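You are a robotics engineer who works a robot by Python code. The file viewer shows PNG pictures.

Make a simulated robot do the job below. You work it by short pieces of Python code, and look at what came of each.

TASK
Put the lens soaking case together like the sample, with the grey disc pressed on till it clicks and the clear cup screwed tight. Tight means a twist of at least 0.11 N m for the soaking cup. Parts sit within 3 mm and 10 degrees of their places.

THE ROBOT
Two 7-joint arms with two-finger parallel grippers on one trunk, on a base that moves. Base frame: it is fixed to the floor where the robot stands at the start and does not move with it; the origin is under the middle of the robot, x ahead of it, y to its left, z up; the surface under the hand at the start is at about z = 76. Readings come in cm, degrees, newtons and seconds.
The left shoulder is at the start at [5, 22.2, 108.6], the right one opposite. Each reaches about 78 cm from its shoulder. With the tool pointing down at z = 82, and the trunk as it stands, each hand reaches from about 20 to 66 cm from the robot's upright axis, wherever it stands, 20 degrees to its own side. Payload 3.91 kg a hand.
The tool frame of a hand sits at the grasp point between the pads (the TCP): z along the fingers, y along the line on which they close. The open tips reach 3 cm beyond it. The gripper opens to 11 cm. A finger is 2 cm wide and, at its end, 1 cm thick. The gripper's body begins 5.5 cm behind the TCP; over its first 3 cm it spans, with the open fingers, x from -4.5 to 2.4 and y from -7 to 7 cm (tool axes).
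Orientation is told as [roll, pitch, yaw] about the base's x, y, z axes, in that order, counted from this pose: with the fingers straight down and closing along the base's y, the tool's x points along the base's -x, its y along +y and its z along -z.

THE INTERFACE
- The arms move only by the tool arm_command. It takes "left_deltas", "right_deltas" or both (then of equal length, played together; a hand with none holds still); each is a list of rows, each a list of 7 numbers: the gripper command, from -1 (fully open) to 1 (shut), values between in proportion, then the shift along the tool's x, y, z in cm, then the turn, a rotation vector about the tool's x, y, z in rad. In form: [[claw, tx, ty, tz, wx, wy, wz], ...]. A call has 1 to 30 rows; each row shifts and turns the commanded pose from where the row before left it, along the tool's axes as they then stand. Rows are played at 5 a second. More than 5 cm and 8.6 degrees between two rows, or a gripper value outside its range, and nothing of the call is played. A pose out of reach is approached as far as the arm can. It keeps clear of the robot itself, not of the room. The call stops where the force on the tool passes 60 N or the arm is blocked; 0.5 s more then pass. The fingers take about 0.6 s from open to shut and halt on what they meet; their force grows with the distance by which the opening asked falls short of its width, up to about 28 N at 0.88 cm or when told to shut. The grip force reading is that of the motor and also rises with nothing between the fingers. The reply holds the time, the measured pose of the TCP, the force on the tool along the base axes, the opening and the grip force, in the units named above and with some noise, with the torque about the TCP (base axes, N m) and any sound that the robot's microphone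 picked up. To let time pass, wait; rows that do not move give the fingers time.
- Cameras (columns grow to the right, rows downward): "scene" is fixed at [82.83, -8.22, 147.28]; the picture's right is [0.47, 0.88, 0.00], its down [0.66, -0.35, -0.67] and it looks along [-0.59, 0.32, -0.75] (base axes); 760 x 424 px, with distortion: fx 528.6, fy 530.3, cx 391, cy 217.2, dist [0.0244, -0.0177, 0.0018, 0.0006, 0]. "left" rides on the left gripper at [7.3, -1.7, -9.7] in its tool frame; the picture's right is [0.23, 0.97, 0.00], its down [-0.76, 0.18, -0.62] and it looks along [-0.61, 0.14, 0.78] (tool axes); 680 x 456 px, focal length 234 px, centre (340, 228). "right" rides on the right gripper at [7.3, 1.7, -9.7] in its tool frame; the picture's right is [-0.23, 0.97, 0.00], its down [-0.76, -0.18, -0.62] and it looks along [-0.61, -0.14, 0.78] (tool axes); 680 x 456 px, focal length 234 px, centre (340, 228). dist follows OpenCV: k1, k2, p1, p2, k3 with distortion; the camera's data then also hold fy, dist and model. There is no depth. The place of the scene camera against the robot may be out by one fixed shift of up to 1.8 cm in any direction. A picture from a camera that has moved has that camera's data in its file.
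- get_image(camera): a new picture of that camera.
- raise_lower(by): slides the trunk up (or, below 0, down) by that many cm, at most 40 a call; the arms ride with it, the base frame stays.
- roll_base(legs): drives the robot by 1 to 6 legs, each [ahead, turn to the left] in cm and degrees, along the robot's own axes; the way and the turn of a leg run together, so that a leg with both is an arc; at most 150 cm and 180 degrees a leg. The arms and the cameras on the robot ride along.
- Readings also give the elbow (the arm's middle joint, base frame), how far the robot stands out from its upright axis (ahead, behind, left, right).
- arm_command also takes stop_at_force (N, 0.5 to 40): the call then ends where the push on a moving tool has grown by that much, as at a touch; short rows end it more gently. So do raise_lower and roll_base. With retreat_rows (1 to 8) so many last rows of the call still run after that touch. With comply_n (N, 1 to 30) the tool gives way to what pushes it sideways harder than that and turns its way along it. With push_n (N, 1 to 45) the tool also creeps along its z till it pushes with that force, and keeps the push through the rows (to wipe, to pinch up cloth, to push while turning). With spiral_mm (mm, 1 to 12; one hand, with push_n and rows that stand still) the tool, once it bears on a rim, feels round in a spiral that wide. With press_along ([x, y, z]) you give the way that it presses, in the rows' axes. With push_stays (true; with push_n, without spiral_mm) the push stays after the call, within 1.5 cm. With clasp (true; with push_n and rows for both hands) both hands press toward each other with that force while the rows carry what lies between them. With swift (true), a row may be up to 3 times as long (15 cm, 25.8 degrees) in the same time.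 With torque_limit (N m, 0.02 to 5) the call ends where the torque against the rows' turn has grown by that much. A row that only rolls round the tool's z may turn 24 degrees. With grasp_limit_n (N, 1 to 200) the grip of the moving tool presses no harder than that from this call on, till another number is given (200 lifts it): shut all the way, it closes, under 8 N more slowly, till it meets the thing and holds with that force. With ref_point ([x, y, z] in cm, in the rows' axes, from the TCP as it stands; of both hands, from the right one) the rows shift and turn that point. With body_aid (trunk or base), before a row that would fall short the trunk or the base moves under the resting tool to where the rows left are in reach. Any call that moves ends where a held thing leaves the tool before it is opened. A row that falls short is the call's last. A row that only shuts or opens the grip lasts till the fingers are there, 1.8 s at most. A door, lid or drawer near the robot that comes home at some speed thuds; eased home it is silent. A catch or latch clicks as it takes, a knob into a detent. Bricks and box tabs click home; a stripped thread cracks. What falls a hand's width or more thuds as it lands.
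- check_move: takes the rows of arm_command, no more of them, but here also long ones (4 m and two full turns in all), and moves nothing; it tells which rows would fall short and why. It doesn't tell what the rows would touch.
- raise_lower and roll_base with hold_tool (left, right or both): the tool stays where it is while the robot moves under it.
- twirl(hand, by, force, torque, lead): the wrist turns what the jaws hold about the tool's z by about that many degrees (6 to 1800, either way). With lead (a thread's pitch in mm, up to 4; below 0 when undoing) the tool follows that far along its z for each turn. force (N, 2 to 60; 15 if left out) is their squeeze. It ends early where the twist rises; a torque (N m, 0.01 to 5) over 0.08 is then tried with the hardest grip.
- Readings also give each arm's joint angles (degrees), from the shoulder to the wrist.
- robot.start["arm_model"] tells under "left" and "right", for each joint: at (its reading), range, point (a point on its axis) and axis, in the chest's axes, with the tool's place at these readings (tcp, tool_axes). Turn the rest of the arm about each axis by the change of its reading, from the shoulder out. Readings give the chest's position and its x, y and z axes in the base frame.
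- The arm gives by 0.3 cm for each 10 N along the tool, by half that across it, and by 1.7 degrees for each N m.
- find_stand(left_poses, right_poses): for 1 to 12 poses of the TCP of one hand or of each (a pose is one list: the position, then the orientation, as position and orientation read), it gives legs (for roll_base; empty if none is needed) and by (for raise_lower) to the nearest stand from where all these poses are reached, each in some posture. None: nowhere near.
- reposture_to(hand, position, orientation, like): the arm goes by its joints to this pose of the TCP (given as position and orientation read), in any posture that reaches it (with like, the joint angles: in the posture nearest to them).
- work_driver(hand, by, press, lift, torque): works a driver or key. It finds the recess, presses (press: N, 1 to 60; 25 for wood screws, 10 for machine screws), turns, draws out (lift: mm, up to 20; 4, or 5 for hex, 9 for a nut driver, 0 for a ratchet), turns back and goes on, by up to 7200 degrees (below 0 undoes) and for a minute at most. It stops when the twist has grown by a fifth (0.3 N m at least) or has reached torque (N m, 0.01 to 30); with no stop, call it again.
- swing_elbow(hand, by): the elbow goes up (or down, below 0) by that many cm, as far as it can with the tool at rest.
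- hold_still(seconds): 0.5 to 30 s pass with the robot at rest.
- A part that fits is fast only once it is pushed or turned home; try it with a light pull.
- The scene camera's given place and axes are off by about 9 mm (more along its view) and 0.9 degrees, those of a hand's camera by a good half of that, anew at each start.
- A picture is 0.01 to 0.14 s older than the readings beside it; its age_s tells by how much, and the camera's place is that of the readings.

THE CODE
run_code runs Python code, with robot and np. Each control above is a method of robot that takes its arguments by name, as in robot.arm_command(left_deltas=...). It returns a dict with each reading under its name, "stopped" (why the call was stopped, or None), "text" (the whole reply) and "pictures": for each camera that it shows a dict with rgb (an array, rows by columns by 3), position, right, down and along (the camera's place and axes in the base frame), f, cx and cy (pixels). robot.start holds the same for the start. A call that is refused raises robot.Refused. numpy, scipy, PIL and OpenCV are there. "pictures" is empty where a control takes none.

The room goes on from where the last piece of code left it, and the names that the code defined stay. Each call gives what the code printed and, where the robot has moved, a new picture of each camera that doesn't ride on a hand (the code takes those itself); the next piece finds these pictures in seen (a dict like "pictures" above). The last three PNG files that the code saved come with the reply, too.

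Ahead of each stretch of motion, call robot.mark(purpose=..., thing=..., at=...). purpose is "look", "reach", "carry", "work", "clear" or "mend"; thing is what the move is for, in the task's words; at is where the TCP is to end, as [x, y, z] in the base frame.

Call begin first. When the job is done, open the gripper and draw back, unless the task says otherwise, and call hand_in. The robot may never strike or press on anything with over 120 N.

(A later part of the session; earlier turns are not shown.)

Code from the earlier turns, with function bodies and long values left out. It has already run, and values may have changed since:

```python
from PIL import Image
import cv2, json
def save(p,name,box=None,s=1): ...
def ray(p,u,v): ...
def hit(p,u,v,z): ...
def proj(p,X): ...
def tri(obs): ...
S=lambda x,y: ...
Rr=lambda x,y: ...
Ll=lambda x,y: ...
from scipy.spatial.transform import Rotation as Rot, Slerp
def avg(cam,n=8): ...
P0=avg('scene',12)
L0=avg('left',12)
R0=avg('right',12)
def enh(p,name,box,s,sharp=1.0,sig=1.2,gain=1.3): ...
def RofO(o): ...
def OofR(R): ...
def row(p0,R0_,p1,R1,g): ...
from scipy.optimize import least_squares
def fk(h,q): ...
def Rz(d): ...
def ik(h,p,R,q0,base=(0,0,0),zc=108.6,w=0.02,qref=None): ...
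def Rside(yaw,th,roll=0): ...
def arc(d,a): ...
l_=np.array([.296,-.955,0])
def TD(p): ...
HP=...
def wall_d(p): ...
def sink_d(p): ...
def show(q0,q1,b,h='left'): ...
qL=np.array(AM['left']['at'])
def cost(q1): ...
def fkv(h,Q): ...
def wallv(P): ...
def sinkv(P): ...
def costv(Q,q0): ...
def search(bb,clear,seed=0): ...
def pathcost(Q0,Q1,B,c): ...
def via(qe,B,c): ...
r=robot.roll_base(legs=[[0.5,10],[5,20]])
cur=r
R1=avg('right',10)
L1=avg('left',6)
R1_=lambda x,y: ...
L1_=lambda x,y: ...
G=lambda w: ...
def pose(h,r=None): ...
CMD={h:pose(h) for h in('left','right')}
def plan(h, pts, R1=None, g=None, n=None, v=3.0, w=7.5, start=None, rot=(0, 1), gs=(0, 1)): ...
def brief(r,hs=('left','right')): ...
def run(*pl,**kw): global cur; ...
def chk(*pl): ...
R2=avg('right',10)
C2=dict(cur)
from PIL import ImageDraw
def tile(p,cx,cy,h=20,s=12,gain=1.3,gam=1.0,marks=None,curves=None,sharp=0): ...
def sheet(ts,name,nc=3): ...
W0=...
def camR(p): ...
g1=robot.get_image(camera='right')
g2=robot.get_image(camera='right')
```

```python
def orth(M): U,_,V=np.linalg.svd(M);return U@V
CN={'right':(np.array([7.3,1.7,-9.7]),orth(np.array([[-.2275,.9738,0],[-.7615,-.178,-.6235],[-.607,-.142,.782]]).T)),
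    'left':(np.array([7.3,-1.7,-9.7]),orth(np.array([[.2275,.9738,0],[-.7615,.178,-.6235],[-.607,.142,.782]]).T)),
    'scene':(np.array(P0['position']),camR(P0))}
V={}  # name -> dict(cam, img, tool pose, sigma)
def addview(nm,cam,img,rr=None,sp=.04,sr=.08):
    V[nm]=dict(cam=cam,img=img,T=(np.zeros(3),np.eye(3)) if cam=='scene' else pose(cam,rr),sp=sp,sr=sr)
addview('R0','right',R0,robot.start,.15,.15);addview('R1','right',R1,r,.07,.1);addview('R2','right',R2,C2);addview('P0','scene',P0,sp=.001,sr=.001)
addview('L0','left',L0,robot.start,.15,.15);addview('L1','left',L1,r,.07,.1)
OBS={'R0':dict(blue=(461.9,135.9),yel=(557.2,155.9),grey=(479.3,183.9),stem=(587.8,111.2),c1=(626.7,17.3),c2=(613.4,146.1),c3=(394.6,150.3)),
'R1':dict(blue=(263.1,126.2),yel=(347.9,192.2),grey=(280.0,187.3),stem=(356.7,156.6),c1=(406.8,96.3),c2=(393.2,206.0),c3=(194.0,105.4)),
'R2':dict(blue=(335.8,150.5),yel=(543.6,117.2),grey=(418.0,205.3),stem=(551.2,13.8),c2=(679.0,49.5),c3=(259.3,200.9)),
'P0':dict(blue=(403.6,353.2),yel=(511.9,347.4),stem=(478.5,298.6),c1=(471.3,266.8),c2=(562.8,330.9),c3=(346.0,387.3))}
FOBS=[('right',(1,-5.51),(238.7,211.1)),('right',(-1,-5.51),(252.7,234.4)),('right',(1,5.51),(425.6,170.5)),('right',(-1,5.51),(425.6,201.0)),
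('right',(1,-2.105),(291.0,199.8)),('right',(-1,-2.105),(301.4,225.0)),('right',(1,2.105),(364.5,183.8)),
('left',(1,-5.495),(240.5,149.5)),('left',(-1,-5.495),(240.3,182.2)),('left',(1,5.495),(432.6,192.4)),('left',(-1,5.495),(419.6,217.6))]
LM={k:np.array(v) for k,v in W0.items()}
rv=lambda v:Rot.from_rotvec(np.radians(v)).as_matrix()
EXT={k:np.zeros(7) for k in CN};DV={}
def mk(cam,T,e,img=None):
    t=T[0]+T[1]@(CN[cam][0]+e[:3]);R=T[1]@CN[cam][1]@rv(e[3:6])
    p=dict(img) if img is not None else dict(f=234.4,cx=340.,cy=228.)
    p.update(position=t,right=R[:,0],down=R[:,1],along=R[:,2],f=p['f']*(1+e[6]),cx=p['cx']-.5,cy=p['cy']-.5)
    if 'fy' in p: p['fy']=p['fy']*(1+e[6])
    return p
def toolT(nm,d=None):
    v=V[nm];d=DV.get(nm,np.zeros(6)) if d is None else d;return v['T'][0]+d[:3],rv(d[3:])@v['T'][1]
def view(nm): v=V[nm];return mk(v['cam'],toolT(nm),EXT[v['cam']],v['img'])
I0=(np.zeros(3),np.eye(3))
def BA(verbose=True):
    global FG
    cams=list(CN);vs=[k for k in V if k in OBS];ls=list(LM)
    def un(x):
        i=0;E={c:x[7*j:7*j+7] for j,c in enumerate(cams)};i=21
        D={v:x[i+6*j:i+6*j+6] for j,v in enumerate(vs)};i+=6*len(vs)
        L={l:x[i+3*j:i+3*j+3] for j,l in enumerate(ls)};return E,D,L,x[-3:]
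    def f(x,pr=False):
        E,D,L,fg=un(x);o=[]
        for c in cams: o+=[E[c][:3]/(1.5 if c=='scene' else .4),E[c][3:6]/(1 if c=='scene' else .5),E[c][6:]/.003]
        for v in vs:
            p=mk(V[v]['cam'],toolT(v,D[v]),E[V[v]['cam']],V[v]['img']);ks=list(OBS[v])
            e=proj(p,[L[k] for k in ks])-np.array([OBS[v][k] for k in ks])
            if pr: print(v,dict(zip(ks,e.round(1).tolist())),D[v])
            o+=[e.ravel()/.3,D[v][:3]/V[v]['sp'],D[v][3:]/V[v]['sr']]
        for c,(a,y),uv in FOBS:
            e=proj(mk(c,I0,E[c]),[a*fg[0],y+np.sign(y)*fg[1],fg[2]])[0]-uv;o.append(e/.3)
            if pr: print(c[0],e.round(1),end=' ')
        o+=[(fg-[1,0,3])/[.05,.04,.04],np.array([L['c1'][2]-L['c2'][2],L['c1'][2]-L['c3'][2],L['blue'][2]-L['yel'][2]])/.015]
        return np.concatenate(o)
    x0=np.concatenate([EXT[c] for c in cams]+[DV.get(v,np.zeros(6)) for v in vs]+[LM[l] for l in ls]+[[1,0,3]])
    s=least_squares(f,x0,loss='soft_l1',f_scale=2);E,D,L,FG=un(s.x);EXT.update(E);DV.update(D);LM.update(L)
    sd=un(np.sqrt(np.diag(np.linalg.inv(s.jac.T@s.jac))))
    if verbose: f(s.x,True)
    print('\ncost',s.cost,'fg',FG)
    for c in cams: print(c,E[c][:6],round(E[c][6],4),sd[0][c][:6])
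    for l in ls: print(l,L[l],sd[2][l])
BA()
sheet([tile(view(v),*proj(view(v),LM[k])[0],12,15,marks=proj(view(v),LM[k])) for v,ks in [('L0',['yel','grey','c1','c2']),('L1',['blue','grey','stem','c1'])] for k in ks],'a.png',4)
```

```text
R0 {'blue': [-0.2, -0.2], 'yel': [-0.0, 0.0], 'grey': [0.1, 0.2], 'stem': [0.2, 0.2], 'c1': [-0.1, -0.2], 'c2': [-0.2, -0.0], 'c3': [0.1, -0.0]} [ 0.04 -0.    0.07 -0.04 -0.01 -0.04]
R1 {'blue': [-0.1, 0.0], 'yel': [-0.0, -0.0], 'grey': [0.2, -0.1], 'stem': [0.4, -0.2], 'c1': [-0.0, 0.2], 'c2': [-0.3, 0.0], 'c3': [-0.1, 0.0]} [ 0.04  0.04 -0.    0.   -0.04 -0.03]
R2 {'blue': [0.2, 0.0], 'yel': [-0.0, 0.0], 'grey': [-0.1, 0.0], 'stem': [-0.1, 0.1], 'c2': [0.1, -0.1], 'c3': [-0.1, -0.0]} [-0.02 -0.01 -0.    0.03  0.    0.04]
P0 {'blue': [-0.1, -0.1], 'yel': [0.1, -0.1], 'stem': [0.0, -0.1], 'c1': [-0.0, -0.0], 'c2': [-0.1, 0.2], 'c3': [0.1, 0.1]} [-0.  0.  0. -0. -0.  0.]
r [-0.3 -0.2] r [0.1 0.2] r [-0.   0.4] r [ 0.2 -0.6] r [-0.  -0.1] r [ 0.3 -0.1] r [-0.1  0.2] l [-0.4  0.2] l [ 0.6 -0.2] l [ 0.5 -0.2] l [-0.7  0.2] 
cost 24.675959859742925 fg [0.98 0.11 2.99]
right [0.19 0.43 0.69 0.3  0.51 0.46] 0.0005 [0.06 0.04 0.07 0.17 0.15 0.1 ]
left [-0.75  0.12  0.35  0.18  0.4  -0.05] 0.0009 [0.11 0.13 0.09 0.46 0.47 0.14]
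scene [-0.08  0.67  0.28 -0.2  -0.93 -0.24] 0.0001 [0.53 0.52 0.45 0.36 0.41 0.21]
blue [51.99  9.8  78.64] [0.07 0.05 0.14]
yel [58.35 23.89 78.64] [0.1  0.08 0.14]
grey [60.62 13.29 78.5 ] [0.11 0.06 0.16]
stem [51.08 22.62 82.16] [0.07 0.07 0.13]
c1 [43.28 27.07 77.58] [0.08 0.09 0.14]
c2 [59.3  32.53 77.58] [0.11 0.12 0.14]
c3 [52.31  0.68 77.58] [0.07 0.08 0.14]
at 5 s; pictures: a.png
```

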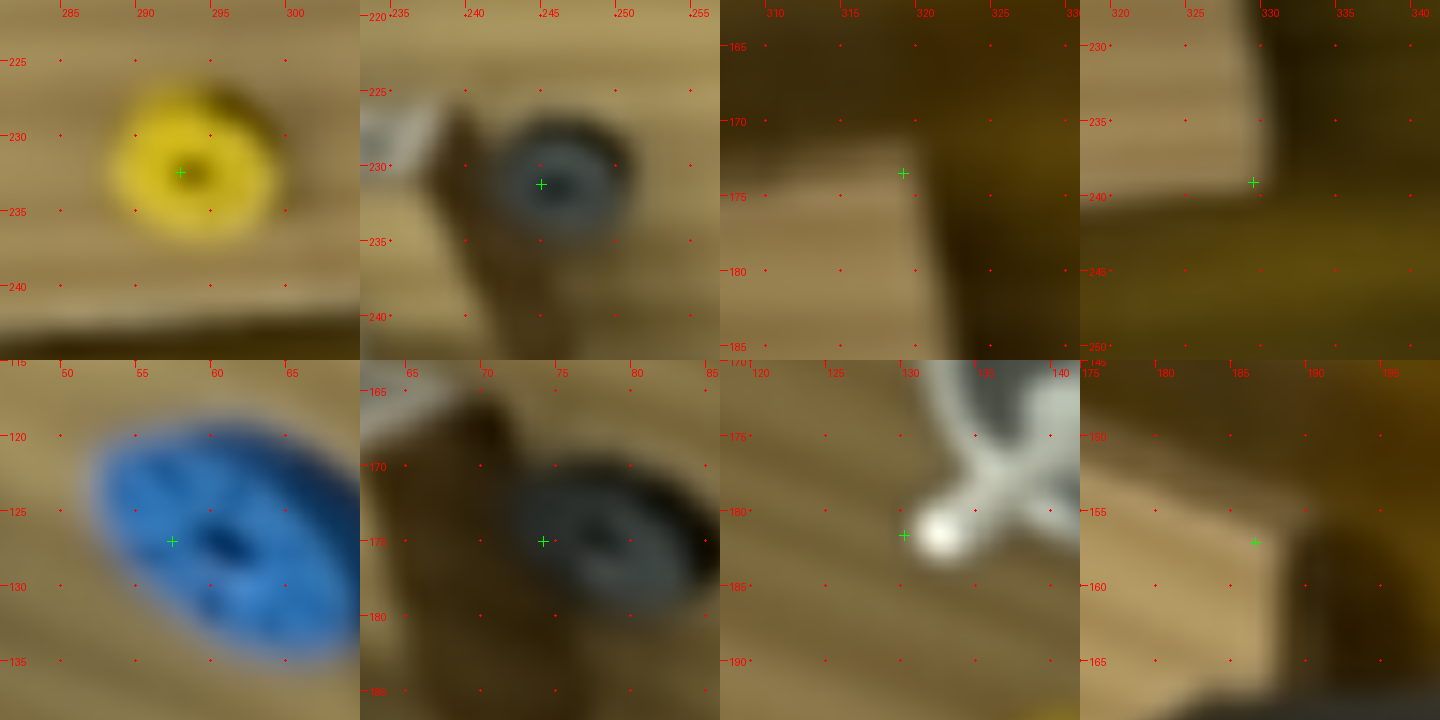

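```python
OBS['L0']=dict(yel=(293.7,232.6),grey=(245.9,231.7),c1=(320.2,173.3),c2=(331.2,239.0))
OBS['L1']=dict(blue=(61.1,127.6),grey=(77.5,175.7),stem=(132.4,181.8),c1=(188.3,156.6))
BA()
def circ(c,r,z=None,n=60,R=np.eye(3)):
    a=np.linspace(0,2*np.pi,n);c=np.array([c[0],c[1],c[2] if z is None else z]);return c+r*np.stack([np.cos(a),np.sin(a),0*a],1)@R.T
zb=LM['c1'][2]
v1,v2,vp,vl1,vl0,v0=[view(k) for k in('R1','R2','P0','L1','L0','R0')]
cupt=tri([(v1,185+233/8-.5,90+473/8-.5),(vp,365+226/12-.5,355+231/12-.5)]);print('cup top',cupt)
smp=tri([(vp,365+972/12-.5,355+626/12-.5),(vl1,95/11-.5,100+985/11-.5)]);print('sample top',smp)
b1=tri([(v1,185+677/8-.5,90+757/8-.5),(vl1,692/11-.5,100+772/11-.5)]);b2=tri([(v1,185+737/8-.5,90+978/8-.5),(vl1,755/11-.5,100+1022/11-.5),(vp,350+1005/8-.5,330+715/8-.5)]);b3=tri([(v1,185+303/8-.5,90+770/8-.5),(vl1,128/11-.5,100+603/11-.5)])
print('block',b1,b2,b3)
def ov(v,c,cs,h,s): return tile(v,*proj(v,c)[0],h,s,curves=[proj(v,circ(c,r_,z)) for r_,z in cs])
st_=LM['stem'];cc=np.r_[st_[:2],zb+2];cs=[(1.8,zb),(1.8,zb+1.6),(.7,zb+2.0),(.25,st_[2])]
cu=np.r_[cupt[0][:2],zb+2.4];cs2=[(1.45,zb),(1.45,cupt[0][2])]
sheet([ov(v0,cc,cs,30,8),ov(v1,cc,cs,20,12),ov(v2,cc,cs,60,4),ov(v1,cu,cs2,24,10),ov(v2,cu,cs2,40,6),ov(vp,cu,cs2,24,10)],'a.png')
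sheet([ov(v2,LM[k],[(r_,zb),(r_,LM[k][2])],24,10) for k,r_ in[('blue',1.2),('yel',1.2),('grey',1.0)]],'b.png')
```

```text
R0 {'blue': [-0.1, -0.2], 'yel': [-0.0, 0.0], 'grey': [0.1, 0.2], 'stem': [0.2, 0.3], 'c1': [-0.1, -0.2], 'c2': [-0.1, -0.0], 'c3': [0.1, -0.0]} [ 0.05 -0.03  0.08 -0.07 -0.03 -0.02]
R1 {'blue': [-0.1, 0.0], 'yel': [-0.0, 0.0], 'grey': [0.2, 0.0], 'stem': [0.3, -0.2], 'c1': [-0.0, 0.1], 'c2': [-0.2, 0.0], 'c3': [-0.1, 0.0]} [ 0.02  0.03 -0.   -0.01 -0.03 -0.01]
R2 {'blue': [0.2, -0.0], 'yel': [-0.1, 0.0], 'grey': [-0.1, 0.1], 'stem': [-0.1, 0.1], 'c2': [0.1, -0.2], 'c3': [-0.1, -0.1]} [-0.02 -0.01 -0.    0.03  0.01  0.06]
P0 {'blue': [-0.1, -0.1], 'yel': [0.1, -0.1], 'stem': [-0.0, -0.2], 'c1': [-0.1, -0.0], 'c2': [-0.0, 0.3], 'c3': [0.1, 0.1]} [-0.  0.  0. -0. -0.  0.]
L0 {'yel': [0.4, 0.0], 'grey': [0.2, -0.2], 'c1': [-0.1, -0.0], 'c2': [-0.4, 0.2]} [ 0.05  0.   -0.09  0.06  0.02 -0.01]
L1 {'blue': [-0.2, 0.1], 'grey': [-0.0, -0.3], 'stem': [0.1, -0.1], 'c1': [0.2, 0.4]} [ 0.    0.01  0.02 -0.01 -0.02 -0.04]
r [-0.3 -0.3] r [0.1 0.1] r [-0.   0.6] r [ 0.1 -0.4] r [-0.  -0.2] r [ 0.3 -0.1] r [-0.   0.2] l [-0.5  0.2] l [ 0.6 -0.2] l [ 0.5 -0.3] l [-0.6  0.2] 
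cost 30.60442008907383 fg [0.98 0.1  2.99]
right [0.19 0.41 0.7  0.29 0.59 0.39] -0.0 [0.05 0.04 0.07 0.16 0.14 0.09]
left [-0.72  0.23  0.33  0.21  0.01 -0.08] 0.0027 [0.05 0.04 0.08 0.17 0.14 0.08]
scene [-0.11  0.73  0.38 -0.28 -1.   -0.37] 0.0001 [0.5  0.49 0.41 0.35 0.38 0.19]
blue [51.98  9.8  78.63] [0.07 0.05 0.12]
yel [58.32 23.91 78.63] [0.09 0.06 0.12]
grey [60.62 13.31 78.51] [0.1  0.05 0.14]
stem [51.05 22.61 82.18] [0.07 0.05 0.11]
c1 [43.23 27.05 77.56] [0.07 0.06 0.11]
c2 [59.26 32.58 77.56] [0.1  0.08 0.11]
c3 [52.33  0.67 77.56] [0.07 0.07 0.11]
cup top (array([55.09,  5.06, 82.68]), [0.04, 0.04])
sample top (array([63.31,  9.24, 85.36]), [0.05, 0.05])
block (array([59.91, 11.7 , 79.57]), [0.02, 0.02]) (array([64.64, 13.4 , 79.73]), [0.12, 0.07, 0.06]) (array([61.92,  5.09, 80.03]), [0.0, 0.0])
at 5 s; pictures: a.png, b.png
```

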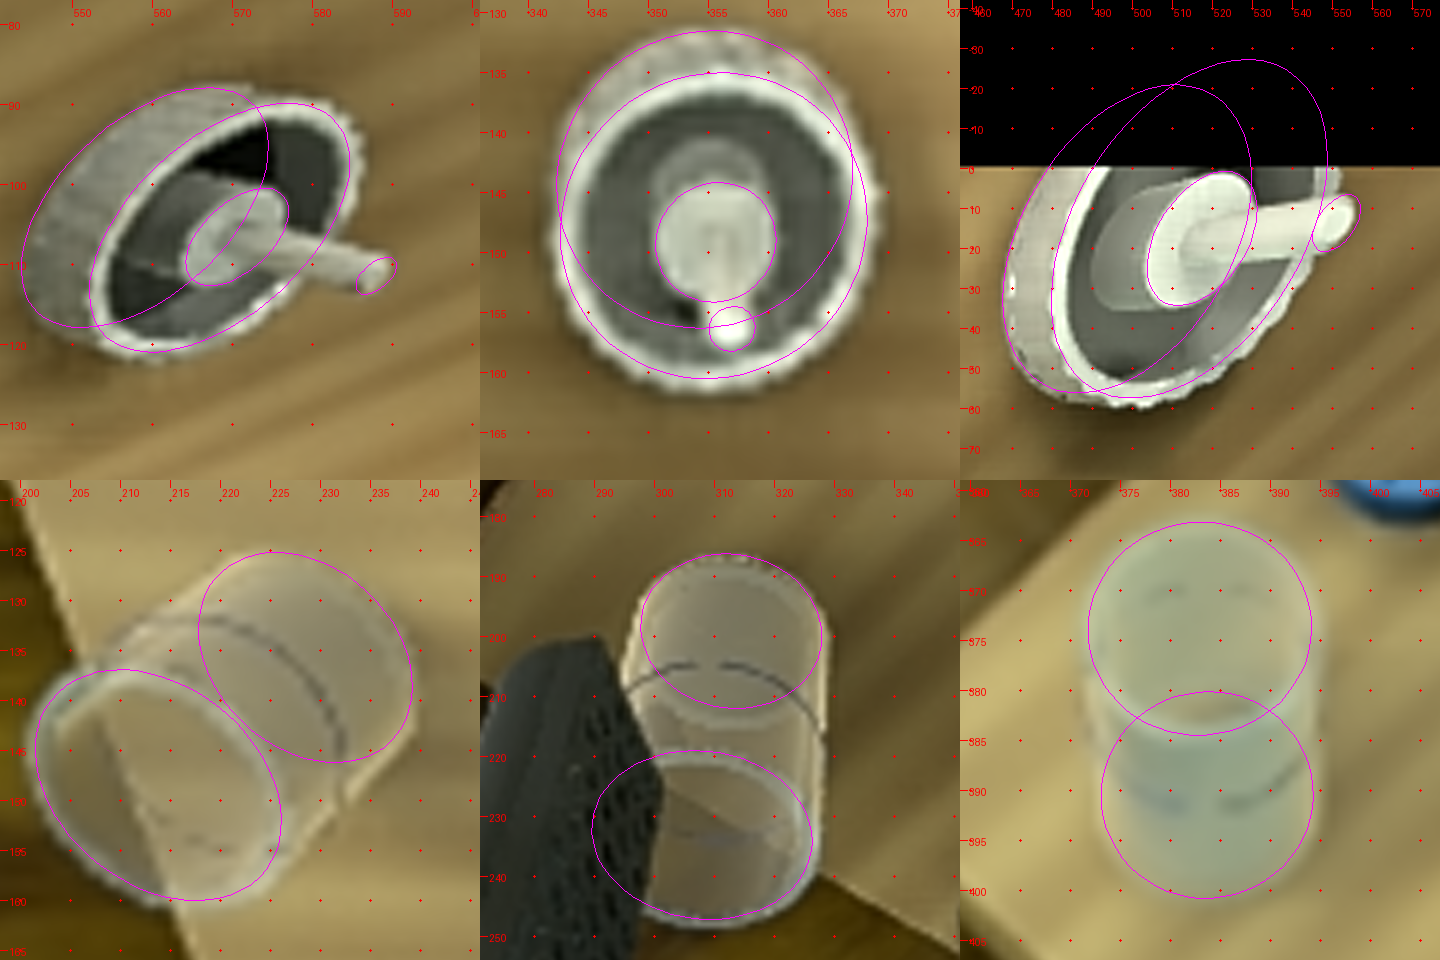

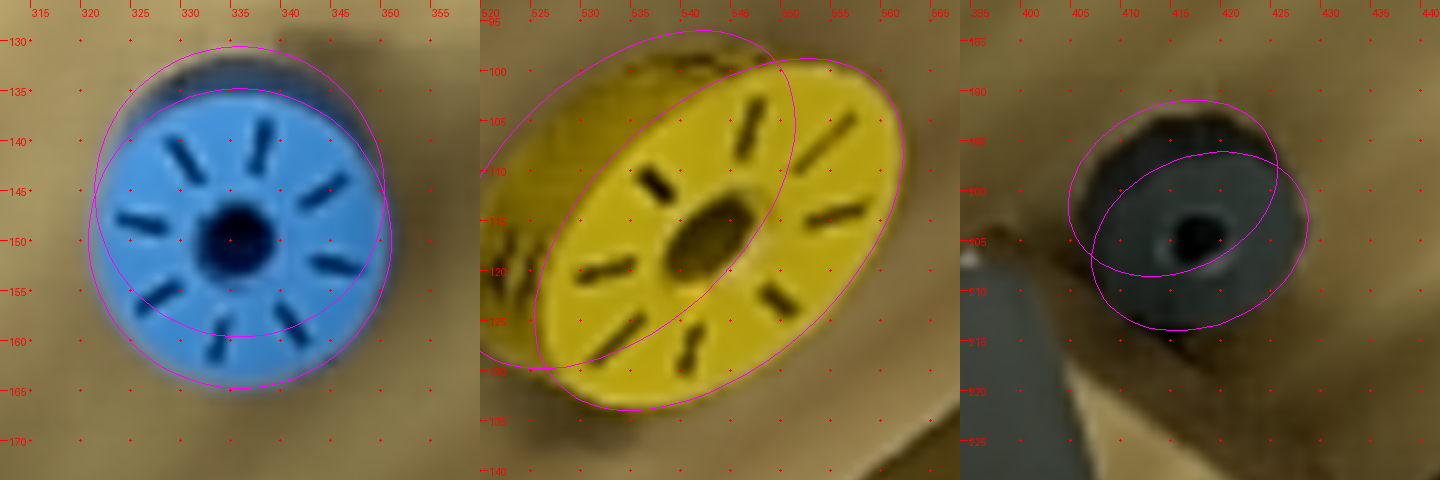

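```python
print('sink top',TD(tri([(vl0,1135/2,207/2),(vl1,785/2,403/2)])[0]),'floor',TD(tri([(vl0,848/2,131/2),(vl1,725/2,221/2)])[0]))
print('wall floor',TD(tri([(vl0,713/2,146/2),(vl1,615/2,165/2)])[0]))
print('wall',hit(v1,1021/2-.5,43/2-.5,76.5),hit(vp,480,215,76.5),hit(vl0,755/2,257/2,76.5),tri([(v1,510,21),(vp,479.5,214.5),(vl0,377,128)]))
print('table edge',TD(hit(v1,0,30,76.5)),TD(hit(v1,300,25.5,76.5)),TD(hit(v1,480,22,76.5)))
print('sink rim',[TD(hit(vl1,u/2,v/2,85)) for u,v in[(1062,0),(950,170),(870,280)]],TD(hit(vp,402,28,85)),TD(hit(vp,489,80,85)))
bF=(5.25,1.85,30.1);BF=Rz(30.1);cF=np.array([5.25,1.85,108.6])
zb=77.72
for nm,p,yw in [('cap',LM['stem'],17),('cap',LM['stem'],8),('cup',cupt[0],5),('cup',cupt[0],-5)]:
    R=Rside(yw,30);t=np.r_[p[:2],zb+2.57]-1.85*Rz(yw)[:,0]
    q,e,pts=ik('left',t,R,np.array([25,5,-60,95,-15,-55,35.]),bF);print(nm,yw,t,q.round(0),round(e,2),'cam',TD(t+R@CN['left'][0]))
```

```text
sink top [ -3.41 -25.55  82.58] floor [ -3.3  -25.52  10.15]
wall floor [-1.66 -0.18  2.57]
wall [32.96 35.19 76.5 ] [33.77 35.23 76.5 ] [33.07 35.35 76.5 ] (array([33.08, 35.46, 75.95]), [0.23, 0.2, 0.13])
table edge [ 0.43 58.59 76.5 ] [ 0.15 24.42 76.5 ] [-0.08  3.81 76.5 ]
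sink rim [array([-32.07, -23.27,  85.  ]), array([-23.69, -23.85,  85.  ]), array([-16.05, -23.87,  85.  ])] [-44.29 -24.95  85.  ] [-17.24 -22.75  85.  ]
cap 17 [49.28 22.07 80.29] [ 21.   2. -52. 101. -22. -66.  45.] 0.02 cam [-0.52 19.39 78.82]
cap 8 [49.21 22.35 80.29] [ 23.   8. -53. 103. -11. -61.  39.] 0.02 cam [-0.6  17.2  78.82]
cup 5 [53.25  4.9  80.29] [ 24. -18. -63.  81. -27. -62.  48.] 0.05 cam [-1.88 34.42 78.82]
cup -5 [53.25  5.22 80.29] [ 26. -12. -63.  85. -15. -56.  38.] 0.03 cam [-1.45 32.02 78.82]
at 5 s; pictures: none, as the robot has not moved
```

```python
WC=np.array([33.0,35.3,0])
def sinkv(P): return np.hypot(np.maximum(0,(P-WC)@l_+24.8),np.maximum(0,P[...,2]-85))
sink_d=lambda p:float(sinkv(np.array(p)))
def pathcost(Q0,Q1,B,c):
    J=0;L=0;pp=None
    for s in np.linspace(0,1,13):
        p,R,pts=fkv('left',Q0+(Q1-Q0)*s);hp0=p[:,None]+np.einsum('nij,kj->nki',R,HP);hp=hp0@B.T+c
        J=J+4*np.maximum(0,6-wallv(hp).min(1))**2+4*np.maximum(0,11-wallv(pts[5]@B.T+c))**2+15*np.maximum(0,11.5-sinkv(pts[3]@B.T+c))**2+3*np.maximum(0,82-hp[...,2].min(1))**2+3*np.maximum(0,14-hp0[...,0].min(1))**2
        if pp is not None: L=L+np.linalg.norm(p-pp,axis=1)
        pp=p
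    return J+L+0.04*np.abs(Q1-Q0).sum(1)
qe,e,_=ik('left',(41,20.8,84.5),Rside(10,30),np.array([28,20,-68,120,-10,-70,45.]),bF);print(qe,e)
res=[]
for seed,m0 in enumerate([[60,45,-100,135,-50,50,-60.],[-35,20,-40,135,-30,20,-60.],[60,45,-100,135,0,-30,30.]]):
    lo_=np.array([-50,15,-140,90,-130,-100,-160]);hi_=np.array([110,70,40,140,100,105,120])
    if m0[5]>0: lo_[5]=15
    else: hi_[5]=-15
    rng=np.random.default_rng(seed);mu=np.array(m0);C=np.diag(((hi_-lo_)/8)**2)
    for it in range(20):
        Q=np.clip(rng.multivariate_normal(mu,C,800),lo_,hi_);J=pathcost(np.tile(qL,(len(Q),1)),Q,BF,cF)+pathcost(Q,np.tile(qe,(len(Q),1)),BF,cF);E=Q[np.argsort(J)[:60]];mu=E.mean(0);C=1.5*np.cov(E.T)+1e-3*np.eye(7)
    res.append(E[0]);print('##',J.min(),E[0]);show(qL,E[0],bF);show(E[0],qe,bF)
```

```text
[ 25.35  18.35 -63.82 124.85 -13.67 -78.35  50.74] 0.014426348107841989
## 109.80884254637077 [ 110.     50.19 -116.38  138.5    -8.76   15.   -141.94]
0.0 [ 17.  41. 110.] hand-wall 9.5 minz 107 elbow [-12.  45. 127.] el wall 40 sink 42 wrist wall 14
0.12 [ 17.  41. 108.] hand-wall 10.2 minz 103 elbow [-16.  46. 122.] el wall 43 sink 37 wrist wall 16
0.25 [ 18.  39. 107.] hand-wall 9.7 minz 101 elbow [-18.  47. 117.] el wall 45 sink 32 wrist wall 17
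0.38 [ 21.  36. 106.] hand-wall 8.5 minz 99 elbow [-17.  49. 112.] el wall 44 sink 27 wrist wall 17
0.5 [ 24.  32. 107.] hand-wall 6.9 minz 100 elbow [-14.  51. 108.] el wall 40 sink 23 wrist wall 15
0.62 [ 26.  27. 108.] hand-wall 5.7 minz 101 elbow [-10.  52. 107.] el wall 36 sink 22 wrist wall 12
0.75 [ 28.  21. 107.] hand-wall 5.8 minz 100 elbow [ -4.  53. 107.] el wall 30 sink 22 wrist wall 11
0.88 [ 28.  16. 105.] hand-wall 9.2 minz 99 elbow [  1.  53. 110.] el wall 26 sink 25 wrist wall 11
1.0 [ 28.  14. 101.] hand-wall 11.9 minz 95 elbow [  4.  52. 115.] el wall 22 sink 30 wrist wall 12
0.0 [ 28.  14. 101.] hand-wall 11.9 minz 95 elbow [  4.  52. 115.] el wall 22 sink 30 wrist wall 12
0.12 [ 31.  12. 100.] hand-wall 11.5 minz 96 elbow [  7.  52. 112.] el wall 20 sink 27 wrist wall 12
0.25 [ 34.  11. 100.] hand-wall 11.6 minz 96 elbow [  9.  51. 108.] el wall 18 sink 23 wrist wall 13
0.38 [37. 11. 99.] hand-wall 12.1 minz 95 elbow [ 11.  50. 103.] el wall 17 sink 19 wrist wall 14
0.5 [40. 12. 98.] hand-wall 11.9 minz 92 elbow [11. 49. 99.] el wall 17 sink 15 wrist wall 15
0.62 [42. 13. 97.] hand-wall 9.6 minz 90 elbow [11. 46. 94.] el wall 17 sink 12 wrist wall 16
0.75 [43. 16. 94.] hand-wall 9.0 minz 88 elbow [10. 44. 90.] el wall 19 sink 11 wrist wall 18
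0.88 [43. 18. 90.] hand-wall 9.6 minz 84 elbow [ 8. 40. 86.] el wall 22 sink 13 wrist wall 19
1.0 [41. 21. 84.] hand-wall 8.7 minz 81 elbow [ 6. 37. 83.] el wall 25 sink 15 wrist wall 19
## 193.21225971160226 [ -48.66   42.04    0.58  139.97   15.63   56.17 -158.19]
0.0 [ 17.  41. 110.] hand-wall 9.5 minz 107 elbow [-12.  45. 127.] el wall 40 sink 42 wrist wall 14
0.12 [ 16.  38. 106.] hand-wall 9.6 minz 101 elbow [-12.  48. 122.] el wall 39 sink 37 wrist wall 13
0.25 [ 16.  34. 103.] hand-wall 10.4 minz 97 elbow [-13.  50. 116.] el wall 39 sink 31 wrist wall 13
0.38 [ 15.  31. 101.] hand-wall 10.9 minz 95 elbow [-14.  51. 111.] el wall 40 sink 26 wrist wall 14
0.5 [ 15.  29. 101.] hand-wall 11.6 minz 95 elbow [-16.  50. 105.] el wall 43 sink 20 wrist wall 16
0.62 [ 15.  27. 102.] hand-wall 12.5 minz 93 elbow [-18.  47. 101.] el wall 45 sink 16 wrist wall 19
0.75 [ 16.  28. 103.] hand-wall 13.2 minz 92 elbow [-20.  43.  97.] el wall 49 sink 12 wrist wall 22
0.88 [ 16.  29. 103.] hand-wall 12.9 minz 92 elbow [-23.  39.  94.] el wall 52 sink 10 wrist wall 25
1.0 [ 16.  31. 102.] hand-wall 12.4 minz 92 elbow [-25.  33.  93.] el wall 56 sink 12 wrist wall 28
0.0 [ 16.  31. 102.] hand-wall 12.4 minz 92 elbow [-25.  33.  93.] el wall 56 sink 12 wrist wall 28
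0.12 [21. 30. 99.] hand-wall 6.3 minz 88 elbow [-22.  33.  89.] el wall 54 sink 11 wrist wall 26
0.25 [26. 28. 95.] hand-wall 5.0 minz 84 elbow [-19.  33.  87.] el wall 51 sink 12 wrist wall 24
0.38 [31. 26. 92.] hand-wall 7.5 minz 83 elbow [-16.  33.  84.] el wall 47 sink 12 wrist wall 21
0.5 [35. 24. 89.] hand-wall 6.0 minz 81 elbow [-12.  34.  83.] el wall 43 sink 13 wrist wall 19
0.62 [37. 22. 87.] hand-wall 5.9 minz 81 elbow [-7. 35. 82.] el wall 39 sink 13 wrist wall 17
0.75 [39. 21. 85.] hand-wall 6.3 minz 80 elbow [-3. 35. 81.] el wall 34 sink 14 wrist wall 17
0.88 [41. 20. 84.] hand-wall 7.6 minz 80 elbow [ 2. 36. 82.] el wall 30 sink 15 wrist wall 18
1.0 [41. 21. 84.] hand-wall 8.7 minz 81 elbow [ 6. 37. 83.] el wall 25 sink 15 wrist wall 19
## 122.7361988829035 [ 110.     47.42  -84.46  140.     18.42  -15.04 -139.91]
0.0 [ 17.  41. 110.] hand-wall 9.5 minz 107 elbow [-12.  45. 127.] el wall 40 sink 42 wrist wall 14
0.12 [ 18.  39. 110.] hand-wall 10.0 minz 105 elbow [-16.  46. 122.] el wall 43 sink 37 wrist wall 17
0.25 [ 20.  36. 112.] hand-wall 9.3 minz 106 elbow [-18.  47. 117.] el wall 45 sink 32 wrist wall 18
0.38 [ 23.  34. 116.] hand-wall 8.4 minz 109 elbow [-17.  49. 112.] el wall 43 sink 27 wrist wall 18
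0.5 [ 25.  31. 120.] hand-wall 7.1 minz 113 elbow [-14.  51. 108.] el wall 40 sink 23 wrist wall 17
0.62 [ 27.  28. 123.] hand-wall 5.8 minz 114 elbow [ -9.  52. 107.] el wall 35 sink 22 wrist wall 15
0.75 [ 29.  23. 125.] hand-wall 5.8 minz 114 elbow [ -4.  53. 108.] el wall 30 sink 23 wrist wall 14
0.88 [ 31.  17. 124.] hand-wall 7.3 minz 114 elbow [  2.  53. 111.] el wall 25 sink 26 wrist wall 14
1.0 [ 33.  12. 119.] hand-wall 11.6 minz 112 elbow [  6.  52. 116.] el wall 21 sink 31 wrist wall 16
0.0 [ 33.  12. 119.] hand-wall 11.6 minz 112 elbow [  6.  52. 116.] el wall 21 sink 31 wrist wall 16
0.12 [ 36.  13. 117.] hand-wall 9.7 minz 111 elbow [  8.  51. 113.] el wall 19 sink 28 wrist wall 14
0.25 [ 39.  15. 114.] hand-wall 9.2 minz 109 elbow [ 10.  51. 108.] el wall 17 sink 24 wrist wall 13
0.38 [ 42.  16. 110.] hand-wall 9.1 minz 104 elbow [ 12.  50. 104.] el wall 16 sink 19 wrist wall 13
0.5 [ 43.  17. 106.] hand-wall 7.1 minz 99 elbow [12. 48. 99.] el wall 16 sink 16 wrist wall 14
0.62 [ 44.  18. 101.] hand-wall 5.9 minz 95 elbow [12. 46. 95.] el wall 17 sink 12 wrist wall 15
0.75 [45. 20. 96.] hand-wall 6.8 minz 90 elbow [11. 44. 90.] el wall 19 sink 11 wrist wall 16
0.88 [43. 20. 90.] hand-wall 8.0 minz 85 elbow [ 9. 40. 86.] el wall 22 sink 13 wrist wall 17
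1.0 [41. 21. 84.] hand-wall 8.7 minz 81 elbow [ 6. 37. 83.] el wall 25 sink 15 wrist wall 19
at 5 s; pictures: none, as the robot has not moved
```

```python
robot.mark(purpose='reach',thing='blue basket',at=[52.0,9.8,81.0])
run(plan('right',[(51.98,9.8,85),(51.98,9.8,81.0)],g=G(3.6),v=1.8))
R3=avg('right',10);addview('R3','right',R3,cur);v=view('R3')
sheet([ov(v,LM['blue'],[(1.17,zb),(1.17,LM['blue'][2]),(.3,LM['blue'][2])],60,8)],'a.png')
enh(R3,'r.png',(0,0,680,456),2,0.3,1.2,1.3)
```

```text
cmd right [51.98  9.8  81.  ] [  0.   0. -20.]
t 6.2 stopped None {"right joints allow a turn about the tool's z of": [240.0, -100.0]}
  right [51.93, 9.93, 81.03] [-0.1, -0.2, -20.1] F [0.7, 0.4, 0.7] M [0.0, 0.0, 0.0] w 3.6 0.0 q [84.6, 40.2, -99.0, 99.8, -96.3, 78.5, -69.4] el [50.34, -18.13, 106.18]
  chest [5.27, 1.86, 108.62]
at 6 s; pictures: scene, a.png, r.png
```

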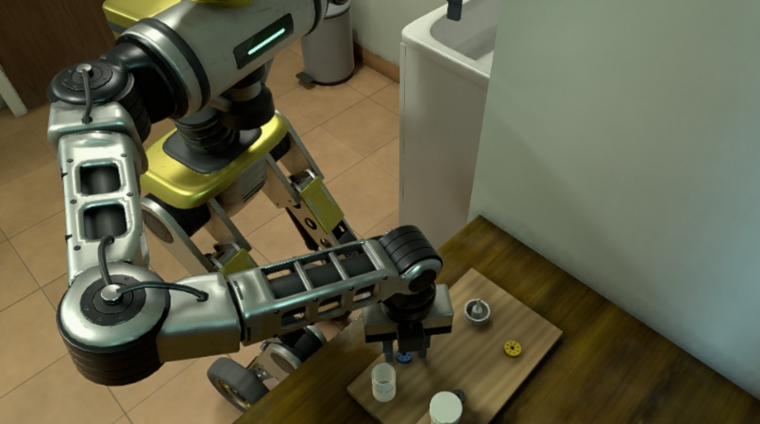

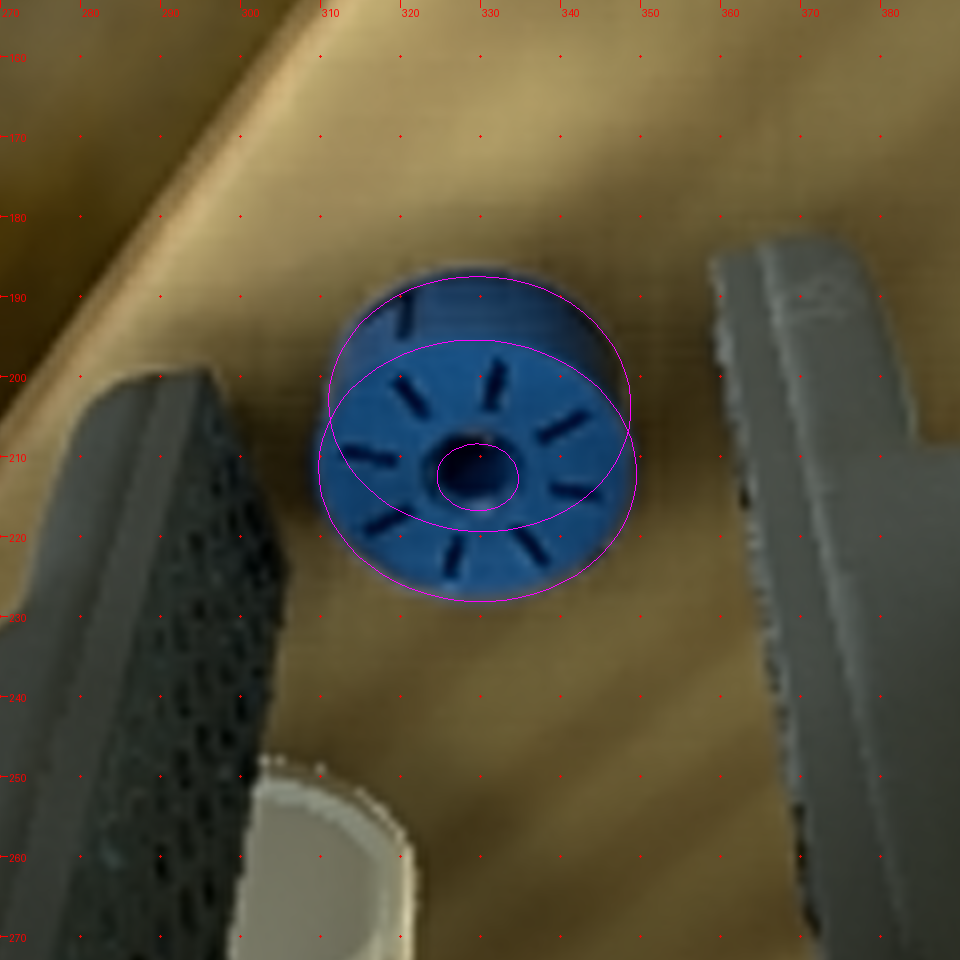

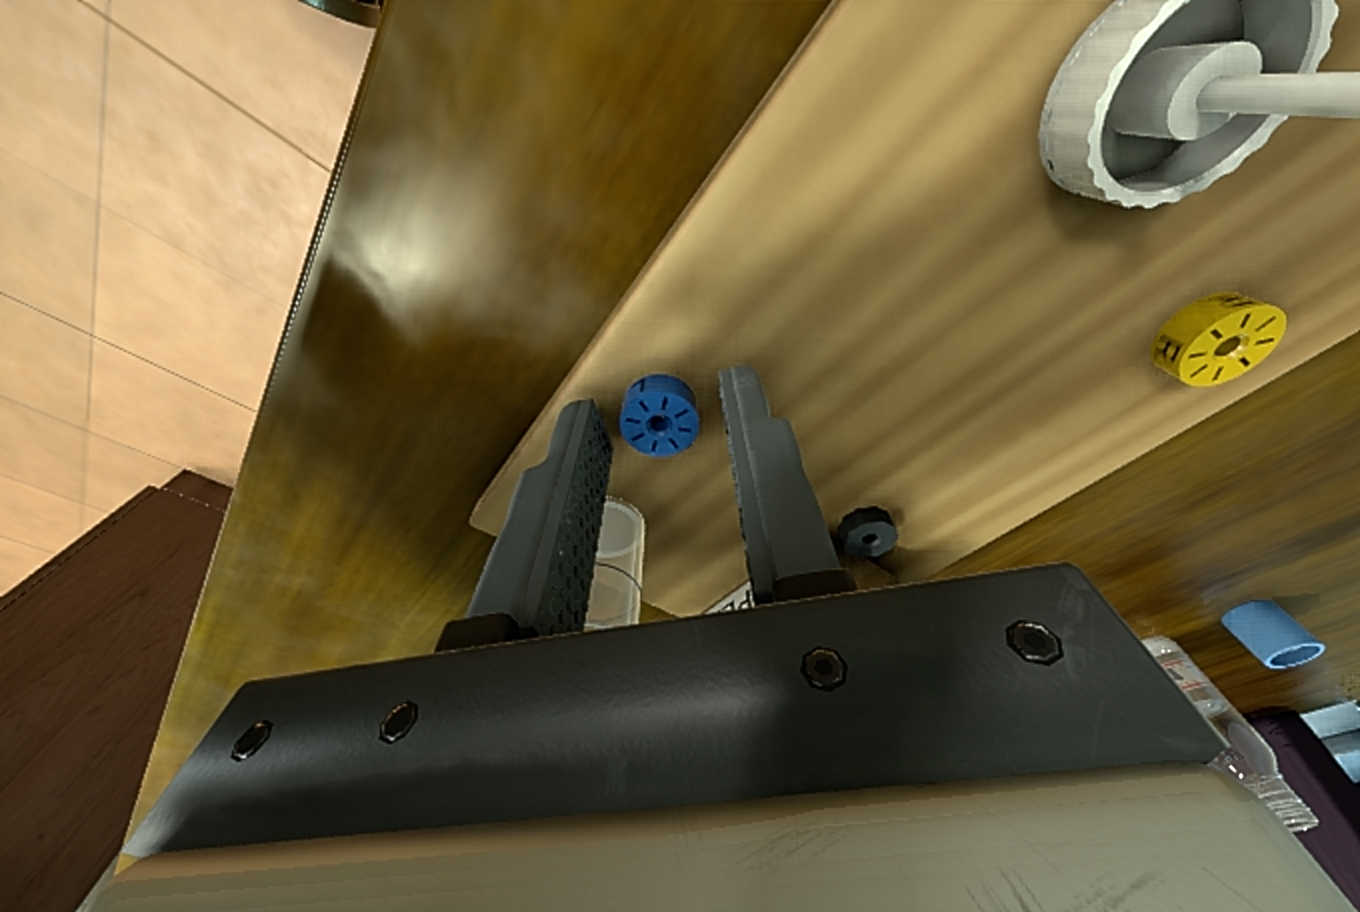

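```python
def ovk(v,k,r_,h,s,gain=1.6): 
    c=LM[k];return tile(v,*proj(v,c)[0],h,s,gain,.8,marks=proj(v,c),curves=[proj(v,circ(c,r_,z)) for z in(zb,c[2])])
sheet([ovk(v,'blue',1.18,30,10),ovk(v,'yel',1.18,43,7),ovk(v,'grey',.98,20,15,2.5),tile(v,*proj(v,LM['c3'])[0],20,15,2,marks=proj(v,LM['c3']))],'a.png',2)
cs=[(1.88,zb),(1.88,79.2),(1.55,79.2),(.7,79.56),(.25,79.56),(.25,st_[2])]
sheet([ov(v,np.r_[LM['stem'][:2],79.3],cs,90,6)],'b.png')
```

```text
at 6 s; pictures: a.png, b.png
```

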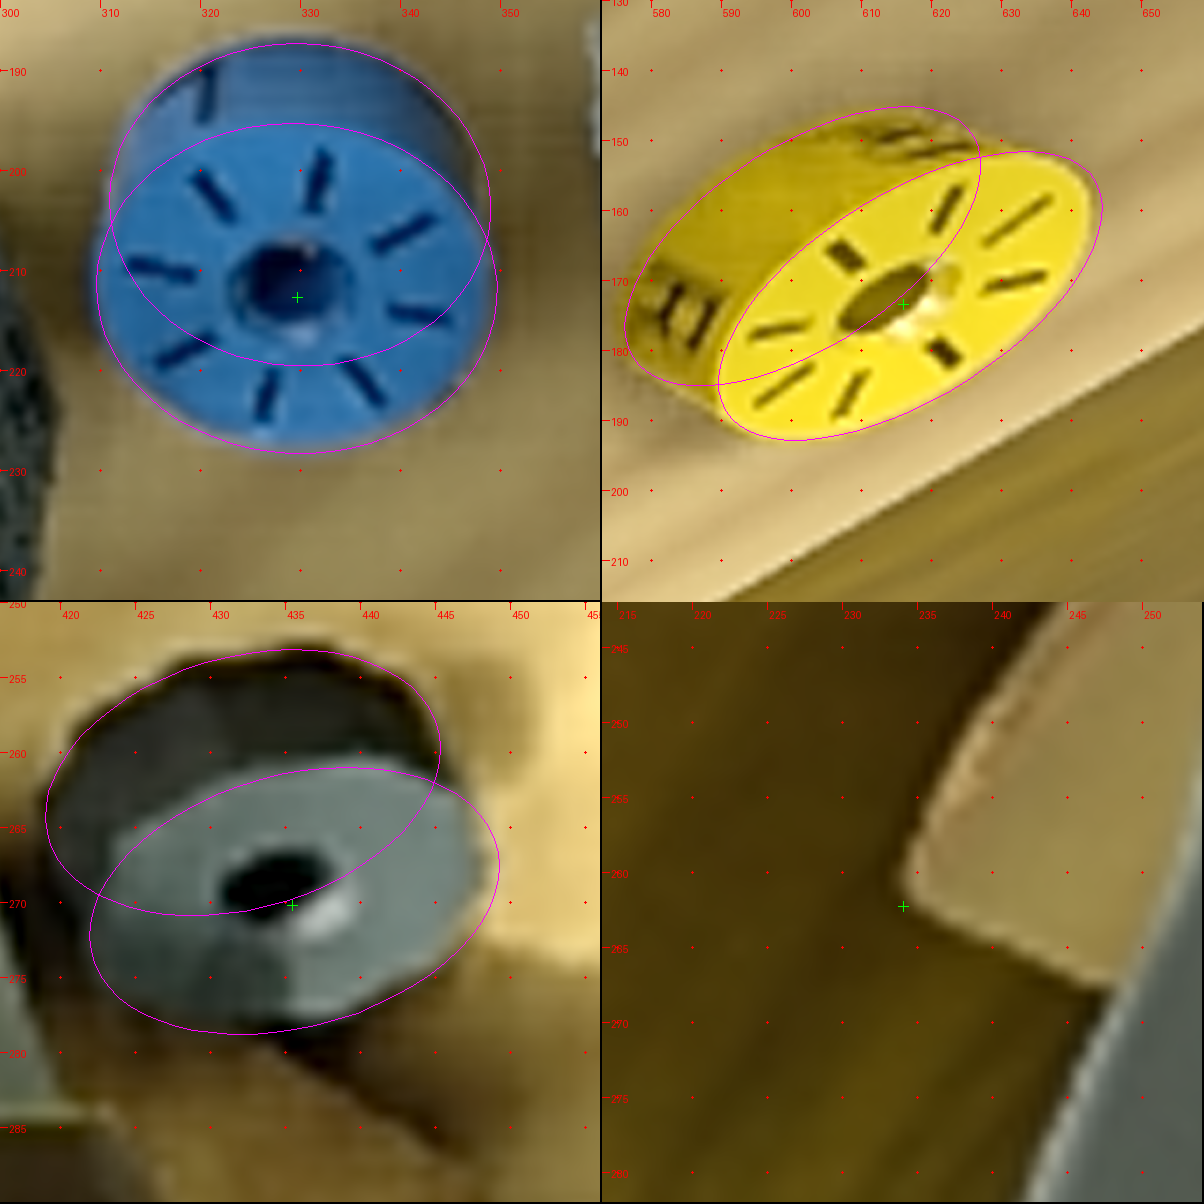

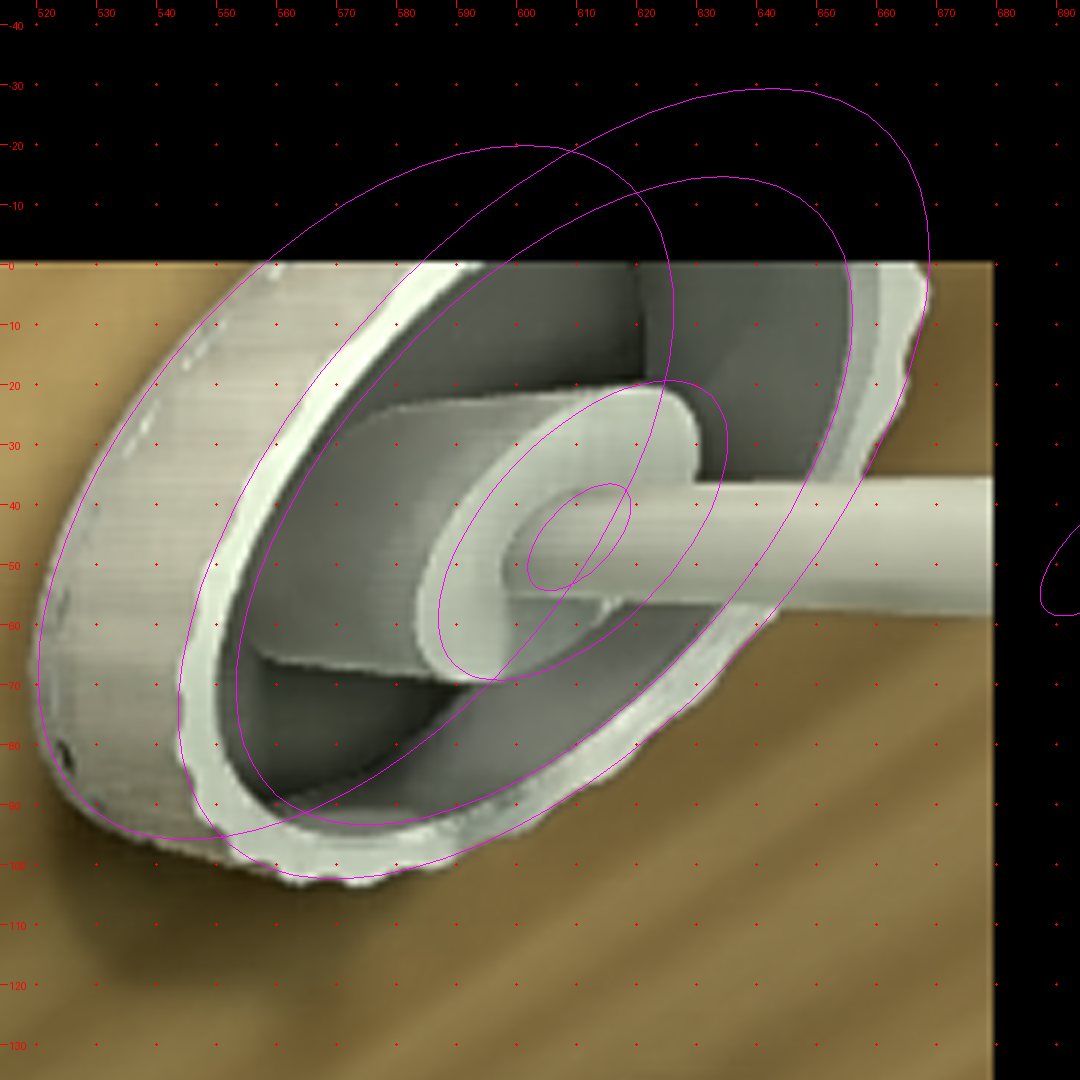

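```python
OBS['R3']=dict(blue=(329.1,211.8),yel=(615.5,173.0),grey=(435.3,269.2),c3=(233.8,261.3));BA(False)
def grip(h,w,n=1,**kw):
    g=1 if w is None else G(w)
    return run(dict(h=h,rows=[[g,0,0,0,0,0,0]]*n,end=CMD[h],g=g),**kw)
grip('right',None,grasp_limit_n=12)
R4=avg('right',10);addview('R4','right',R4,cur)
assert 2.0<cur['right_gripper_width']<2.5
tgt=np.r_[LM['stem'][:2],86.3]
robot.mark(purpose='carry',thing='blue basket',at=[tgt[0],tgt[1],82.8])
run(plan('right',[(52,9.8,88),(51.2,18,88.5),tgt],v=2.5))
R5=avg('right',12);addview('R5','right',R5,cur);v=view('R5')
P5=avg('scene',8);L5=avg('left',8);addview('L5','left',L5,cur);addview('P5','scene',P5)
sheet([tile(view('R4'),332,205,40,8,1.6,.8),tile(v,332,195,50,7,1.4,.8,marks=proj(v,LM['stem'])),tile(view('L5'),135,178,30,10,marks=proj(view('L5'),LM['stem'])),tile(view('P5'),478,298,30,10,marks=proj(view('P5'),LM['stem']))],'a.png',2)
```

```text
cost 31.991147335398814 fg [0.98 0.1  2.99]
right [0.18 0.42 0.7  0.3  0.55 0.38] -0.0002 [0.05 0.04 0.07 0.14 0.13 0.09]
left [-0.73  0.22  0.32  0.25  0.03 -0.07] 0.0029 [0.05 0.04 0.08 0.17 0.14 0.08]
scene [-0.09  0.73  0.42 -0.29 -1.01 -0.33] 0.0001 [0.49 0.49 0.41 0.35 0.38 0.19]
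blue [51.97  9.79 78.59] [0.05 0.04 0.1 ]
yel [58.33 23.91 78.59] [0.07 0.05 0.1 ]
grey [60.64 13.31 78.44] [0.09 0.04 0.11]
stem [51.04 22.62 82.14] [0.06 0.04 0.09]
c1 [43.22 27.06 77.51] [0.06 0.05 0.09]
c2 [59.27 32.58 77.51] [0.08 0.07 0.09]
c3 [52.31  0.65 77.51] [0.05 0.06 0.09]
cmd right [51.98  9.8  81.  ] [  0.   0. -20.]
t 7.4 stopped None {'left_mean force': [0.12, 0.08, 0.04], 'right_mean force': [0.1, -0.19, 0.16], "right joints allow a turn about the tool's z of": [240.0, -100.0]}
  right [51.93, 9.93, 81.06] [-0.1, -0.1, -20.0] F [0.0, 0.0, -0.3] M [0.01, 0.02, 0.01] w 2.24 11.2 q [84.6, 40.2, -99.0, 99.8, -96.3, 78.5, -69.4] el [50.34, -18.13, 106.18]
  chest [5.27, 1.86, 108.62]
cmd right [51.04 22.62 86.3 ] [  0.   0. -20.]
t 9.7 stopped None {"right joints allow a turn about the tool's z of": [240.0, -100.0]}
  right [51.1, 22.46, 86.24] [-0.1, -0.1, -20.0] F [-0.1, -0.3, -0.3] M [-0.02, -0.01, 0.03] w 2.24 11.1 q [88.4, 17.0, -94.2, 76.9, -90.5, 85.2, -69.9] el [49.51, -6.37, 107.57]
  chest [5.27, 1.86, 108.62]
at 10 s; pictures: scene, a.png
```

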